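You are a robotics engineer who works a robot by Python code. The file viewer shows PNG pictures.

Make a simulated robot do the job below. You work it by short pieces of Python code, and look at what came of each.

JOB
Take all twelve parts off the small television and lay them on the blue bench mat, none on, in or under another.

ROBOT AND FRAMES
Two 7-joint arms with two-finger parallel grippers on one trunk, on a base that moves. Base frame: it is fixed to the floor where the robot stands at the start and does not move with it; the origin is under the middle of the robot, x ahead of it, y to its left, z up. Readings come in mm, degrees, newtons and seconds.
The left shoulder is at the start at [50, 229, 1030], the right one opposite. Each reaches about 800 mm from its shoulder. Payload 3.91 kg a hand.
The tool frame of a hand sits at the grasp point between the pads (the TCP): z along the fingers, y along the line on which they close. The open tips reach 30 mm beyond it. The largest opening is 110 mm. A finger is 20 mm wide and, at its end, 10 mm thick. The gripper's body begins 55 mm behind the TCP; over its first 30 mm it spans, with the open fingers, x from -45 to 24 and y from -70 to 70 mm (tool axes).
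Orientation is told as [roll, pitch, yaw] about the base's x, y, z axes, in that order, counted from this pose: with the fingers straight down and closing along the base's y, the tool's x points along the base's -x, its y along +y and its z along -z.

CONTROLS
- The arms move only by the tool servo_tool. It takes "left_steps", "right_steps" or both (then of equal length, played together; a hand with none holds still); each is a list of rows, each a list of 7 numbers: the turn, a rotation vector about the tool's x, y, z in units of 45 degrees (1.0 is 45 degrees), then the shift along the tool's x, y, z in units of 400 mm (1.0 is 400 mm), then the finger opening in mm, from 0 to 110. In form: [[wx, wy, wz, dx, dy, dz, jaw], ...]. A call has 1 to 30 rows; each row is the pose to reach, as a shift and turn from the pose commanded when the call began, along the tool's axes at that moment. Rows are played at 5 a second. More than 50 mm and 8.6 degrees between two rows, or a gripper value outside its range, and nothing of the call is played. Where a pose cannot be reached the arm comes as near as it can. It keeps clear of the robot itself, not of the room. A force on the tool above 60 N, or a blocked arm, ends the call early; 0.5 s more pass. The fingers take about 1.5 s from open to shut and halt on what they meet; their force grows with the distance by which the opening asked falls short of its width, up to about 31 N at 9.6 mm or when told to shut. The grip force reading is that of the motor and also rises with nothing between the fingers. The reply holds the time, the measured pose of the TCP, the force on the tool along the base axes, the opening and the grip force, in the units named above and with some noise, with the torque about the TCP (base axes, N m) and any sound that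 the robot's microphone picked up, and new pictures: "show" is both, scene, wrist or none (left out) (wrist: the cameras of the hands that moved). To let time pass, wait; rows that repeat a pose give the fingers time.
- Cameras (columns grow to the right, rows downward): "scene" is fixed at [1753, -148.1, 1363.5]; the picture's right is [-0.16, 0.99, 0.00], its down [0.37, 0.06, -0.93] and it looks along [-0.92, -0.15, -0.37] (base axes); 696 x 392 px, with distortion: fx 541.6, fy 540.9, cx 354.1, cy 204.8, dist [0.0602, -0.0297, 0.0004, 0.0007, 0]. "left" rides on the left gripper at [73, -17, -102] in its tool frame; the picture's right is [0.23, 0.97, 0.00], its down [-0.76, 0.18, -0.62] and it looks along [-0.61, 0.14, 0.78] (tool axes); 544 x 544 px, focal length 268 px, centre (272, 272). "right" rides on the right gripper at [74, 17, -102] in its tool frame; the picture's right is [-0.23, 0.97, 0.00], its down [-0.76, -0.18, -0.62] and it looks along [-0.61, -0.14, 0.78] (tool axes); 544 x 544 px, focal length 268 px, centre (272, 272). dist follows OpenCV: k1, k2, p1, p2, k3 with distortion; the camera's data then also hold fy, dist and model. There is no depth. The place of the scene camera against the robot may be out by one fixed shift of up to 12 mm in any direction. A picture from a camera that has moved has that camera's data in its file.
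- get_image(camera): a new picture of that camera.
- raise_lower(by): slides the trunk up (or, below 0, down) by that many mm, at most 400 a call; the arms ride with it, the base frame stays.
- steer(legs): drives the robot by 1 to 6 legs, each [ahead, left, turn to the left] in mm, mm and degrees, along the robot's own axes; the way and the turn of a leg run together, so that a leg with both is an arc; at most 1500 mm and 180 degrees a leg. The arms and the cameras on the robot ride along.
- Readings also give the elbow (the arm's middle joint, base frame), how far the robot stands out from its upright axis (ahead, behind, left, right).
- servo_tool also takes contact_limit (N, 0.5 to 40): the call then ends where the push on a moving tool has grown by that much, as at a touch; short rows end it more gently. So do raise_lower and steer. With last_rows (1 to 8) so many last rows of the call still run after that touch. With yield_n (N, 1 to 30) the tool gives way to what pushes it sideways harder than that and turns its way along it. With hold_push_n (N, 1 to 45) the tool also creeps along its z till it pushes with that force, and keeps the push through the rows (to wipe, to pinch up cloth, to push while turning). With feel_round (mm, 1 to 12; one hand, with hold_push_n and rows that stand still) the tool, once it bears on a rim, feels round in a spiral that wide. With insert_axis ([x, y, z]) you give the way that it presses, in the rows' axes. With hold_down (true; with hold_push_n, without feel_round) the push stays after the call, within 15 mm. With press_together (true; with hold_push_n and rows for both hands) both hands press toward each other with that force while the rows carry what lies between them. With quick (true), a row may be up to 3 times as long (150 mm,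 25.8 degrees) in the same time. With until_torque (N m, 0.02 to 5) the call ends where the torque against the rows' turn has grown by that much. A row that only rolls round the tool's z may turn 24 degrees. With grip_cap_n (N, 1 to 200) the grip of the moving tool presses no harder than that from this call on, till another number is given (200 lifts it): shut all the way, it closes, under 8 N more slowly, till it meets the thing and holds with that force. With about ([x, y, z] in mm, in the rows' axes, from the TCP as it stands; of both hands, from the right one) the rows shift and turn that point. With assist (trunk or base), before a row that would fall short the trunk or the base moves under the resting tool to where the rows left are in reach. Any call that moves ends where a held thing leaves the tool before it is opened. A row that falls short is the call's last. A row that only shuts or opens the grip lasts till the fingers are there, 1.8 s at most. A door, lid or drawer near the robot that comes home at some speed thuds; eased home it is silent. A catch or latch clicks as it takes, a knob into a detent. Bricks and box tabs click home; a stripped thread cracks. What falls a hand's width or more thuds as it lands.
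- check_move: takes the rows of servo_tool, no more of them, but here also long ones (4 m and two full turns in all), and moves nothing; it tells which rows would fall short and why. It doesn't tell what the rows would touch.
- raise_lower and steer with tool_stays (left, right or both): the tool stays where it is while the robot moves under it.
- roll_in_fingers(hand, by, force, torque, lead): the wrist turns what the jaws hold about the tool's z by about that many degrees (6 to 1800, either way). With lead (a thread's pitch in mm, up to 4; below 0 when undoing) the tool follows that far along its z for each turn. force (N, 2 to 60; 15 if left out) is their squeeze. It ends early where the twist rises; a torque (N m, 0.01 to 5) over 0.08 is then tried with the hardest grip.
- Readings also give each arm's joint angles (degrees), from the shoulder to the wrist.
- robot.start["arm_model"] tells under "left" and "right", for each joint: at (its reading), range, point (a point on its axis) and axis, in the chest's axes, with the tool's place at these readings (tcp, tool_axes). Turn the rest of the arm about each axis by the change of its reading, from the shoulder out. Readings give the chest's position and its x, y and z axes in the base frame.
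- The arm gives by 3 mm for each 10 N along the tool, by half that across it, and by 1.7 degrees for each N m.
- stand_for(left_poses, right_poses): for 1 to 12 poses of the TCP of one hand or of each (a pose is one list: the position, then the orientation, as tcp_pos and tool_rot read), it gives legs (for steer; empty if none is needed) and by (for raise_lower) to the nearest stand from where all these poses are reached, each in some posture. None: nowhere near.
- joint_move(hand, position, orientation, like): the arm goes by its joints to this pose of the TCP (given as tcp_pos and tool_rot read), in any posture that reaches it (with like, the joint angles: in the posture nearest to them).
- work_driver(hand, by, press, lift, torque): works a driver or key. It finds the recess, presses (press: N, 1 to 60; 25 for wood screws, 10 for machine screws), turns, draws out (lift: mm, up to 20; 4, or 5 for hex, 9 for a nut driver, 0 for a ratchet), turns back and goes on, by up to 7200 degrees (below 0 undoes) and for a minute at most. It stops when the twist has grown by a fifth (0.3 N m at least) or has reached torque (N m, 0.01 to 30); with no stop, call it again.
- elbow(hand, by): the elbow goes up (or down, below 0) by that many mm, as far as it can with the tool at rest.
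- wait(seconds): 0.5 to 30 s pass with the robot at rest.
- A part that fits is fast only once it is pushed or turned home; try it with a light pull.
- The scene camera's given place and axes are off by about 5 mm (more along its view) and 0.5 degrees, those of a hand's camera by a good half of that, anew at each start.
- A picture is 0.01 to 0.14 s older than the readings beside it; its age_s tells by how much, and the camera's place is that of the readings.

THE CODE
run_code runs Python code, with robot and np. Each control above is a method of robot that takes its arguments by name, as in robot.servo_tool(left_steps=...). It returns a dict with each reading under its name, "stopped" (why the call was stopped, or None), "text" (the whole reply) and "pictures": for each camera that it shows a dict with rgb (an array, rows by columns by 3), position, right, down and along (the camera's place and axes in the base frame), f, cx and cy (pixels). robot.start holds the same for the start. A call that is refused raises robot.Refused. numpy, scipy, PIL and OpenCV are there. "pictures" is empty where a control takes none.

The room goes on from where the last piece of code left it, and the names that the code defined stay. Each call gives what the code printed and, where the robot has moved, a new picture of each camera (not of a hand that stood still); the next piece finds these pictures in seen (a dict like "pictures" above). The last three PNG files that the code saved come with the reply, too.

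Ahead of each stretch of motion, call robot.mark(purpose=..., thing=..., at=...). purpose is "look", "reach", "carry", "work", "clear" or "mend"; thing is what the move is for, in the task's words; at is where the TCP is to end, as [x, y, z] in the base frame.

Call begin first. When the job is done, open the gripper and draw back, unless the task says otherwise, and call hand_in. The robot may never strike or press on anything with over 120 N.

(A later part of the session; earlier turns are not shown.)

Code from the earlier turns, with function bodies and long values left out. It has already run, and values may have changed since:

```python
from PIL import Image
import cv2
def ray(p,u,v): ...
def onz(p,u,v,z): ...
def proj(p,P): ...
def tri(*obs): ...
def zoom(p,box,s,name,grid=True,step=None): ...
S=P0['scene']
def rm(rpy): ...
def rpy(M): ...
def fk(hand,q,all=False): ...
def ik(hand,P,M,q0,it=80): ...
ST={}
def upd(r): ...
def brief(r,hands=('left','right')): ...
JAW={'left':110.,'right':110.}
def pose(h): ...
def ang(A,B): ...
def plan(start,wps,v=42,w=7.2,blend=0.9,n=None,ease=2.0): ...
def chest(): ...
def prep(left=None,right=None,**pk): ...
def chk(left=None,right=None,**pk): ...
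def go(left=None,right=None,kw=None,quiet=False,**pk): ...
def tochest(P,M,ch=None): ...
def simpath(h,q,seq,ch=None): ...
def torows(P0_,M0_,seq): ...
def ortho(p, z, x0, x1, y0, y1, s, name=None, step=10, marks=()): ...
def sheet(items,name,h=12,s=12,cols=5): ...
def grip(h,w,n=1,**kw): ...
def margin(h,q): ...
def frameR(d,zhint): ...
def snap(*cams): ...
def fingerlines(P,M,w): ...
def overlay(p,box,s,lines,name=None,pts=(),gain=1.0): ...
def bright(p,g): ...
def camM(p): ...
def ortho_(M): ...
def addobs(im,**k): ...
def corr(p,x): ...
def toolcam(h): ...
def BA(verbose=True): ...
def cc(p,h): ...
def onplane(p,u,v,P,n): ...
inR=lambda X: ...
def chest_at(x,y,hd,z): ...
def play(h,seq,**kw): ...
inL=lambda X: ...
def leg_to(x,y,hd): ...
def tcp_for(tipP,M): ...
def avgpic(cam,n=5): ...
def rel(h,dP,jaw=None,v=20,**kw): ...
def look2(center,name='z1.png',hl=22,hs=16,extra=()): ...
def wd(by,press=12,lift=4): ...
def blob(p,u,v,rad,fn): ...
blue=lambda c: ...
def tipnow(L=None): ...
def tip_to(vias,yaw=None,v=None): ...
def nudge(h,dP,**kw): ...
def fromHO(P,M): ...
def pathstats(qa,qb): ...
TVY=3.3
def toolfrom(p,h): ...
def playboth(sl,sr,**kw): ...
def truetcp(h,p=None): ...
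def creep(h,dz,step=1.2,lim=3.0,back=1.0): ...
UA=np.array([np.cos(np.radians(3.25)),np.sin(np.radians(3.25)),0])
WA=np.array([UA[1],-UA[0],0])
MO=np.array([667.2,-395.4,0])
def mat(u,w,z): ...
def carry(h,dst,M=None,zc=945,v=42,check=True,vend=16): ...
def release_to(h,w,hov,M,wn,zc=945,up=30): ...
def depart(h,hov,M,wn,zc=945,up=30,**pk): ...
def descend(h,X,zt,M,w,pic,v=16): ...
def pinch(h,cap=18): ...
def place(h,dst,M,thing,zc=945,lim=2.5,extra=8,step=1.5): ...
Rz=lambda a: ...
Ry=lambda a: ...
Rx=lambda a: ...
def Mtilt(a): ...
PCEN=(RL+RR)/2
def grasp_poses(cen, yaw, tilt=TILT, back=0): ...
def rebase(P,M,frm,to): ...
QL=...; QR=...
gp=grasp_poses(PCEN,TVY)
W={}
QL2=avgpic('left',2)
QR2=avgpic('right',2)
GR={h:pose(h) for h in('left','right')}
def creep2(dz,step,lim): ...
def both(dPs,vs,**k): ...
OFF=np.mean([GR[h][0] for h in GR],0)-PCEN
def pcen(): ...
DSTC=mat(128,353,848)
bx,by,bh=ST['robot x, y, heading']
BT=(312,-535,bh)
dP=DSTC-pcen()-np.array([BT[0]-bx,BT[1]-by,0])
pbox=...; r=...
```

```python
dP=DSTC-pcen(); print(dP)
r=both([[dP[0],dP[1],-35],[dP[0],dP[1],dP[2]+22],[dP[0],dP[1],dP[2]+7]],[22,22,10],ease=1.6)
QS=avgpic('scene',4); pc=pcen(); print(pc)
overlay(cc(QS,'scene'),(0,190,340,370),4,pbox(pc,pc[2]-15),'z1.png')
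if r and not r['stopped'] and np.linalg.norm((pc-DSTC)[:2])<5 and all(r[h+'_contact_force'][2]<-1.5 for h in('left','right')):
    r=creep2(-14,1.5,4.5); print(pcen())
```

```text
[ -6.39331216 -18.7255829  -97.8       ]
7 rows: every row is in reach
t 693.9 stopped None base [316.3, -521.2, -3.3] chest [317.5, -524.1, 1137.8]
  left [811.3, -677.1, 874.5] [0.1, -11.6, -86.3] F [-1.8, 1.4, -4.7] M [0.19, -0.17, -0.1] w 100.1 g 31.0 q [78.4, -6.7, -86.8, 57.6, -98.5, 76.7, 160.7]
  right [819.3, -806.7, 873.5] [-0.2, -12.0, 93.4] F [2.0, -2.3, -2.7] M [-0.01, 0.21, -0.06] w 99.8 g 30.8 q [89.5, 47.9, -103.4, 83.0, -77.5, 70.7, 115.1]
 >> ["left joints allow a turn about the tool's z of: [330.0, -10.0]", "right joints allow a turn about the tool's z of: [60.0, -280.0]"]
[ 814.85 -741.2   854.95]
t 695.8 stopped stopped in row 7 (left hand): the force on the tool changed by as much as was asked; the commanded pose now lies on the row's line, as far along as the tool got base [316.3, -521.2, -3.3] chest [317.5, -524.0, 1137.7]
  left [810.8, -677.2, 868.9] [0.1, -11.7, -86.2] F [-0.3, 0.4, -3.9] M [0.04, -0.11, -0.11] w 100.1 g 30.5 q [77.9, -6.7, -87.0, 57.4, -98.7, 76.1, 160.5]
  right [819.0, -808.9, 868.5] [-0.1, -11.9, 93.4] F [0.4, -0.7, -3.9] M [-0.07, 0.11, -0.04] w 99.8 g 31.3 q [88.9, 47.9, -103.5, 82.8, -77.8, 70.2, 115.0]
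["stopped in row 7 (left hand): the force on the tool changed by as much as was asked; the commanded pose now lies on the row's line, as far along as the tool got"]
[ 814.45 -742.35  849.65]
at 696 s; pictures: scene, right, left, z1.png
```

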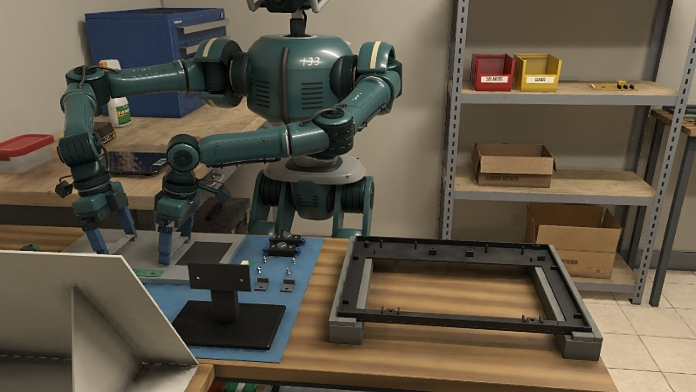

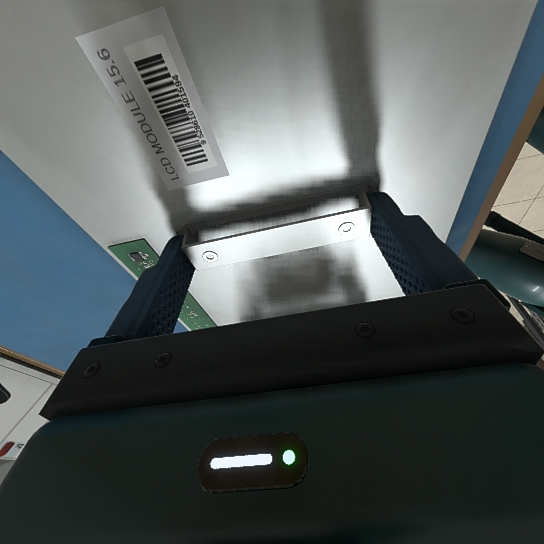

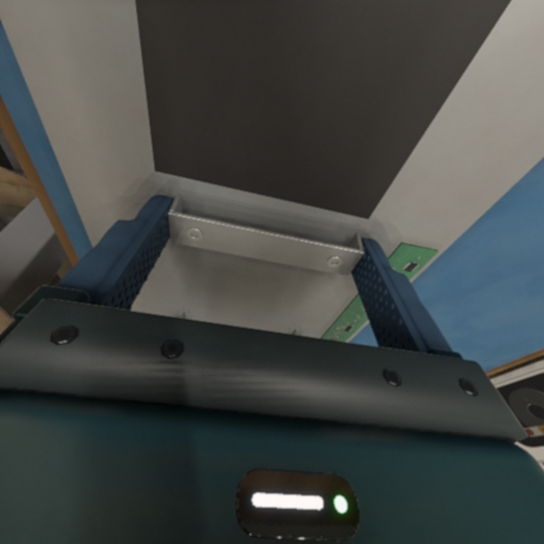

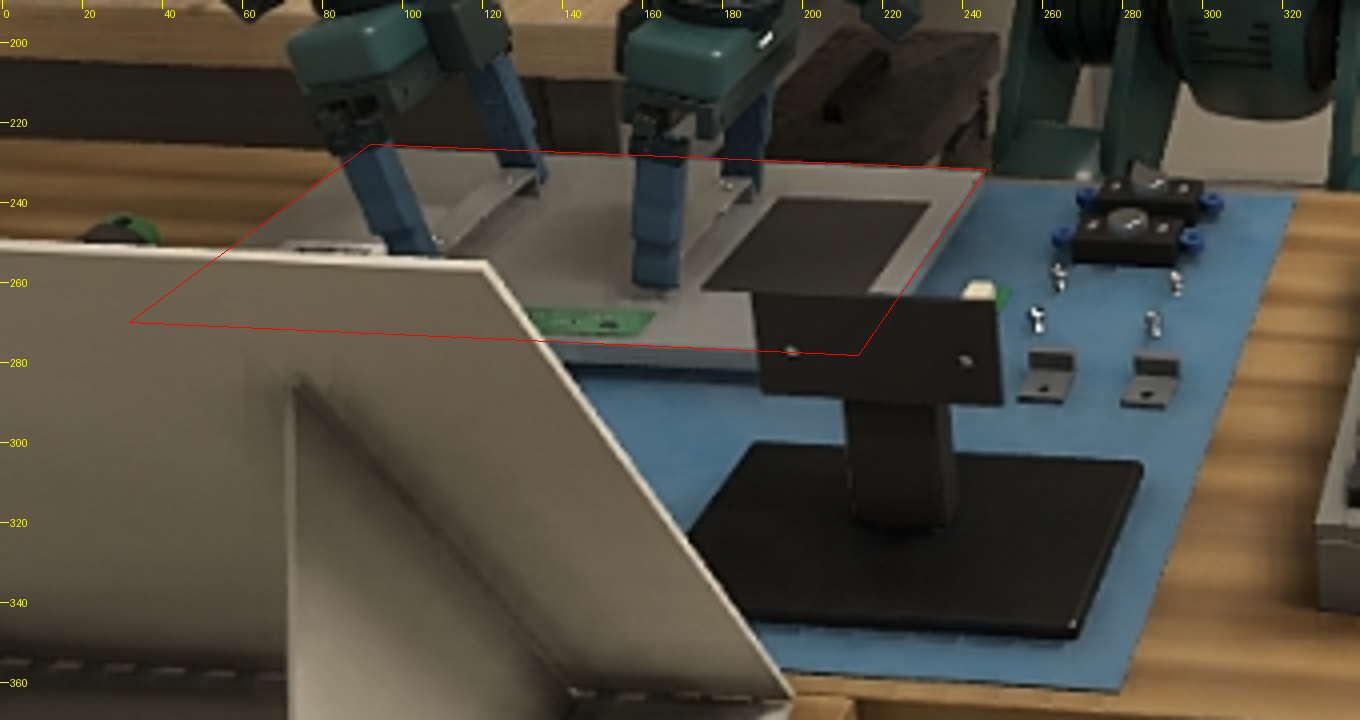

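```python
rows={h+'_steps':[[0,0,0,*[float(x) for x in pose(h)[1].T@np.array([0,0,-2.0])/400],0.]] for h in('left','right')}
r=upd(robot.servo_tool(**rows)); brief(r)
if sum(r[h+'_contact_force'][2] for h in('left','right'))>-4.5:
    robot.mark(purpose='clear',thing='panel',at=[760,-520,1080])
    r=upd(robot.servo_tool(left_steps=[[0,0,0,0,0,0,110.]],right_steps=[[0,0,0,0,0,0,110.]])); JAW.update(left=110.,right=110.); brief(r)
    if all(r[h+'_grip_width']>107 for h in('left','right')):
        Pl,Ml=pose('left'); Pr,Mr=pose('right')
        wl=[(Pl+[0,0,35],None,None,18),([770,-520,1075],Rz(TVY)@Rx(-5)@rm([0,0,-105]),110,36)]
        wr=[(Pr+[0,0,35],None,None,18),([770,-850,1075],Rz(TVY)@Rx(5)@rm([0,0,105]),110,36)]
        t=chk(left=wl,right=wr,ease=1.6)
        if 'every row is in reach' in t: r=go(left=wl,right=wr,ease=1.6)
```

```text
t 696.4 stopped None base [316.4, -521.3, -3.3] chest [317.2, -523.9, 1137.9]
  left [810.4, -676.8, 868.5] [-0.1, -11.7, -86.1] F [-1.4, 2.5, -1.9] M [0.11, -0.02, -0.06] w 100.1 g 31.4 q [77.8, -6.7, -86.9, 57.2, -98.6, 76.1, 160.4]
  right [818.8, -808.6, 868.1] [0.2, -12.1, 93.5] F [0.1, -2.8, 0.8] M [0.0, 0.35, 0.07] w 99.8 g 31.8 q [88.7, 47.6, -103.5, 82.5, -77.6, 70.4, 114.8]
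t 697.4 stopped None base [316.3, -521.2, -3.3] chest [317.0, -523.9, 1137.8]
  left [811.3, -678.0, 866.7] [0.3, -11.8, -86.3] F [-0.4, 0.6, 0.3] M [0.0, 0.01, 0.0] w 110.1 g 0.1 q [77.7, -6.7, -87.2, 57.6, -99.0, 75.8, 160.8]
  right [818.8, -808.4, 868.3] [0.2, -12.1, 93.5] F [0.7, 0.1, 0.0] M [-0.01, 0.01, 0.0] w 110.0 g 0.0 q [88.7, 47.6, -103.4, 82.5, -77.6, 70.5, 114.8]
11 rows: every row is in reach
t 700.1 stopped None base [316.4, -521.2, -3.3] chest [315.0, -524.1, 1141.0]
  left [768.0, -520.5, 1073.9] [1.4, -4.8, -101.3] F [0.7, 0.0, 0.9] M [-0.01, 0.0, -0.02] w 110.1 g 0.1 q [97.6, 19.9, -77.7, 90.9, -81.6, 99.7, 154.9]
  right [769.5, -849.1, 1072.8] [-1.4, -4.7, 108.2] F [-0.4, 0.3, -0.1] M [0.0, 0.0, 0.0] w 110.0 g 0.1 q [111.7, 56.8, -97.8, 93.5, -73.4, 96.9, 106.1]
 >> ["left joints allow a turn about the tool's z of: [320.0, -20.0]", "right joints allow a turn about the tool's z of: [70.0, -280.0]"]
at 700 s; pictures: scene, right, left
```

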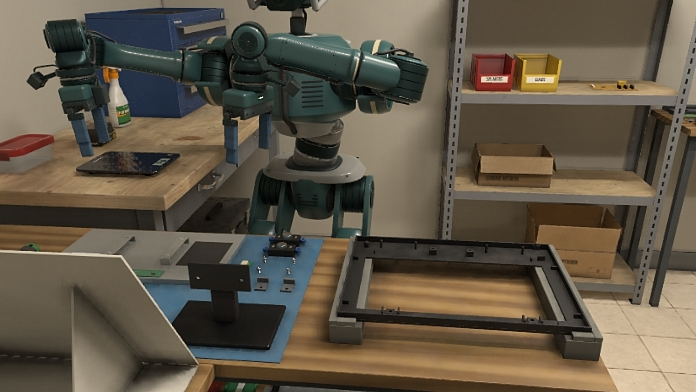

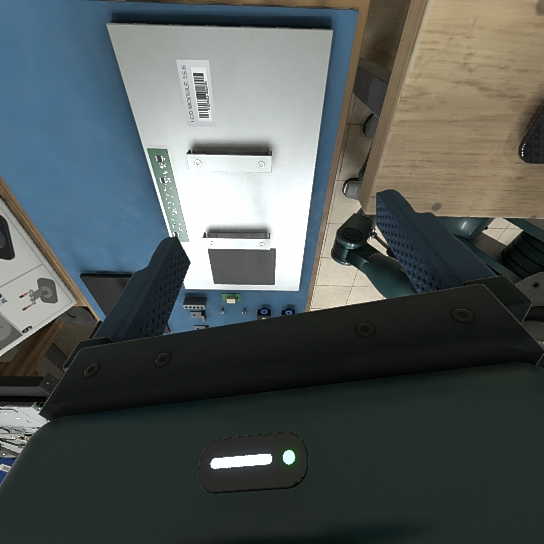

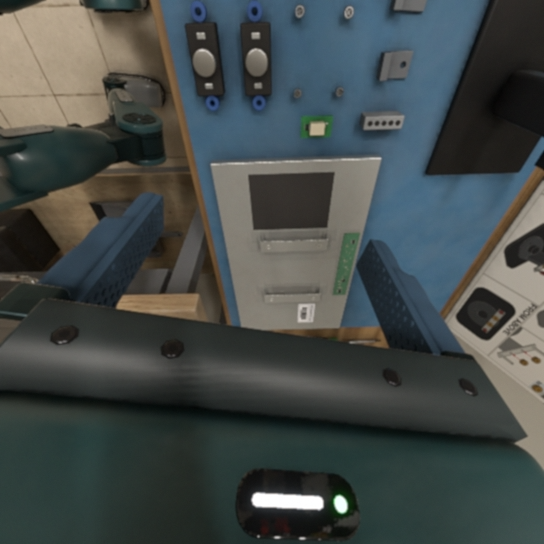

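```python
F=avgpic('scene',8); FL=avgpic('left',3); FR=avgpic('right',3)
zoom(bright(F,1.5),(320,220,610,365),5,'z1.png',grid=False)
a=ortho(cc(FL,'left'),826,640,1150,-975,-360,1.4,step=50); b=ortho(cc(FR,'right'),833,640,1150,-975,-360,1.4,step=50)
im=Image.new('RGB',(a.width*2,a.height)); im.paste(a,(0,0)); im.paste(b,(a.width,0)); im.save('z2.png')
d=np.abs(cv2.GaussianBlur(F['rgb'].astype(float),(3,3),0)-cv2.GaussianBlur(S['rgb'].astype(float),(3,3),0)).max(2)
Image.fromarray(np.clip(d*4,0,255).astype(np.uint8)).resize((1392,784)).save('z3.png')
Rc=cc(FR,'right')
for u,v in ((107,23),(333,29),(299,291),(183,289)):
    X=onz(Rc,u,v,833)-MO; print('panel corner u,w',round(X@UA),round(X@WA))
```

```text
panel corner u,w 232 535
panel corner u,w 23 537
panel corner u,w 20 176
panel corner u,w 235 175
at 700 s; pictures: z1.png, z2.png, z3.png
```

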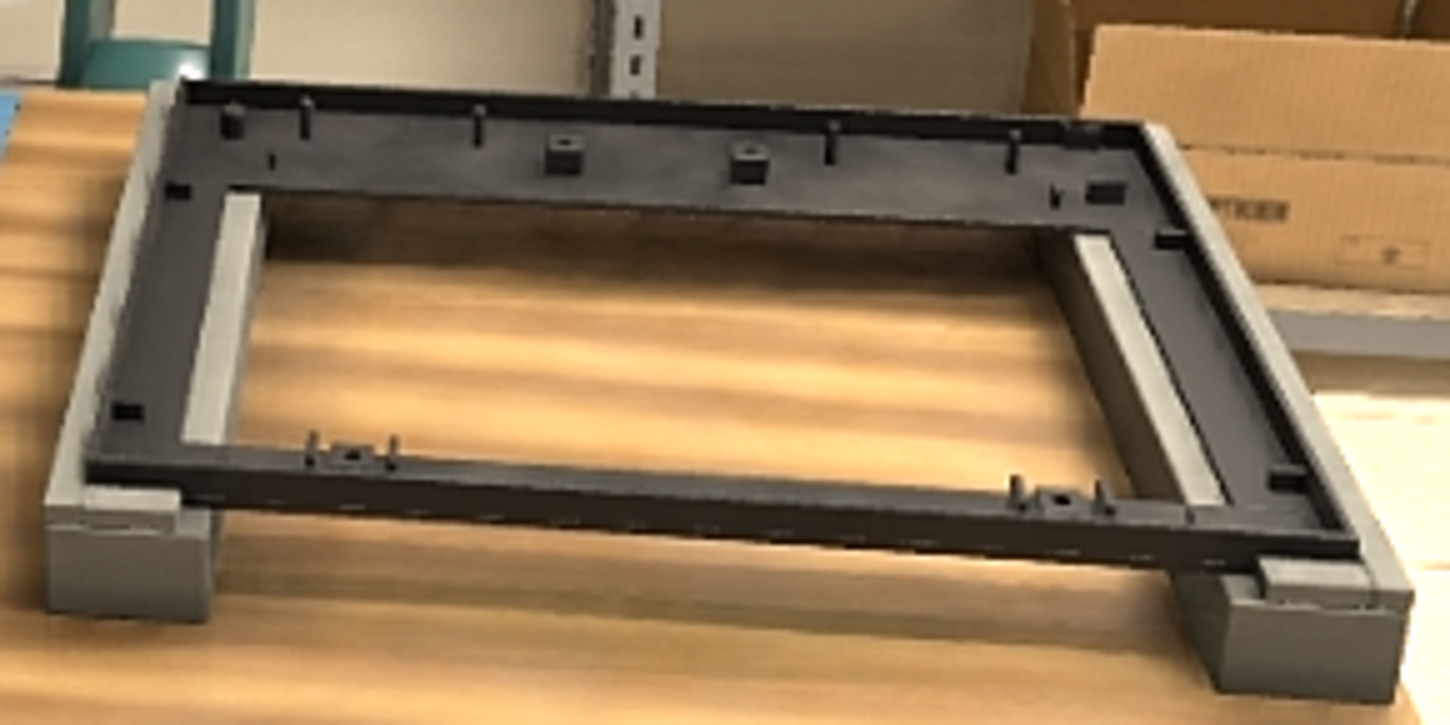

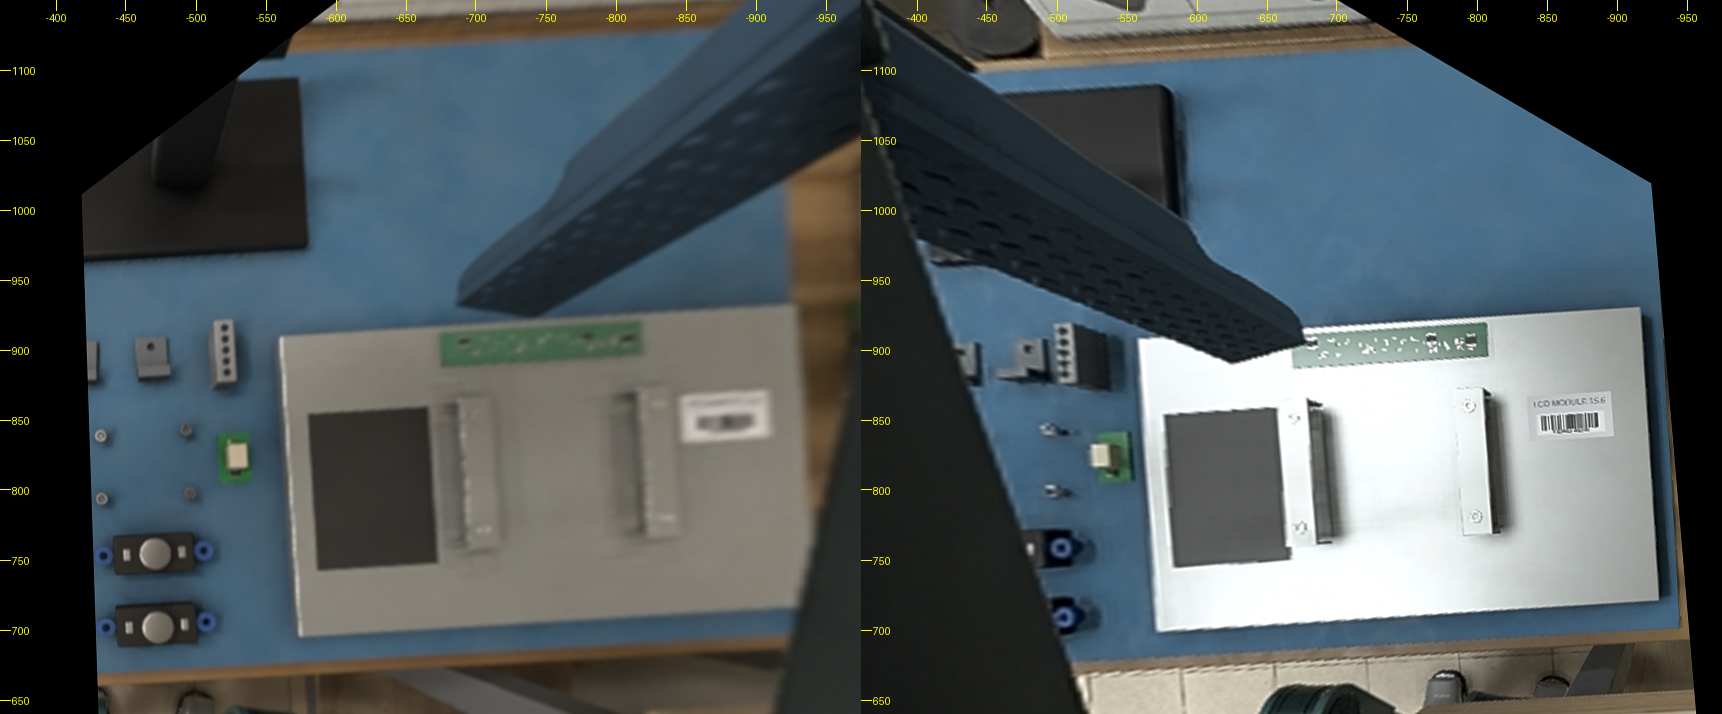

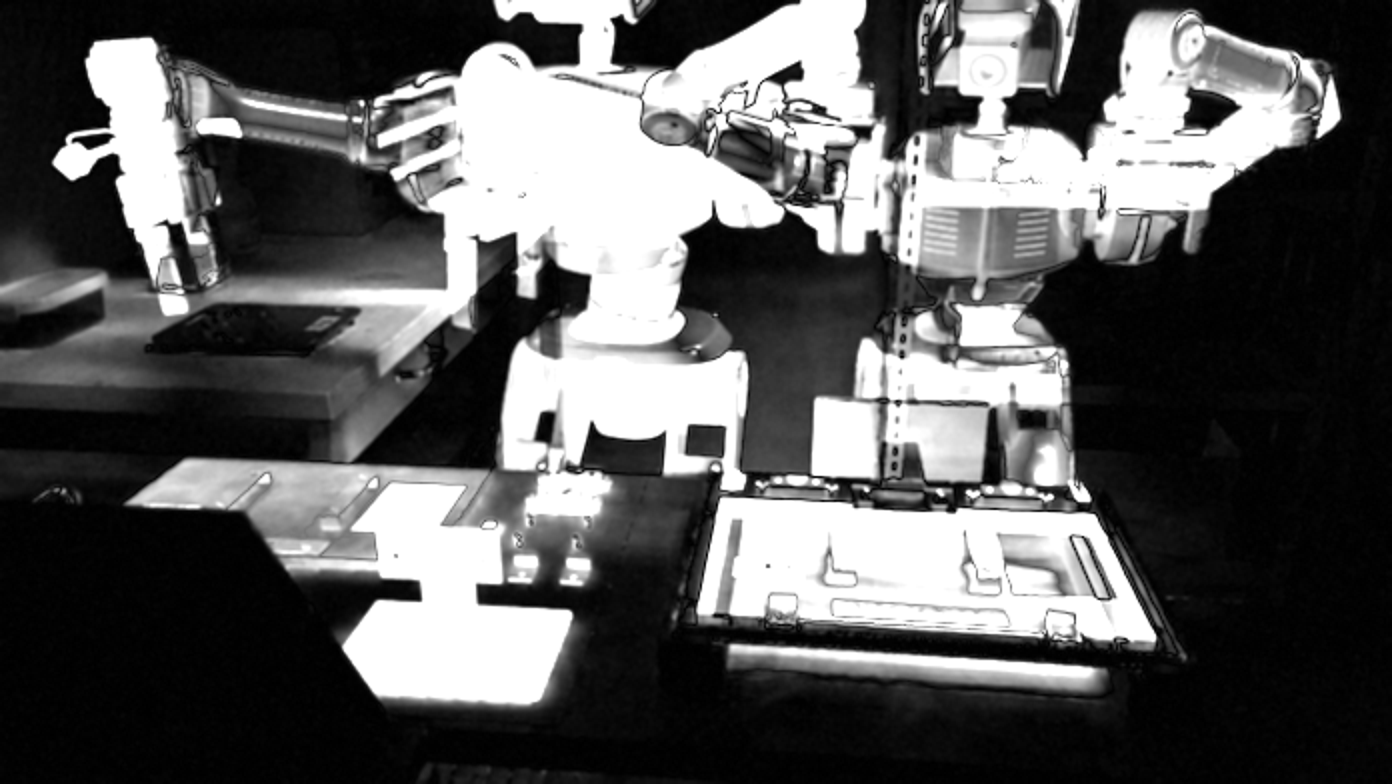

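Request:
hand_in()

```text
Handed in.
```

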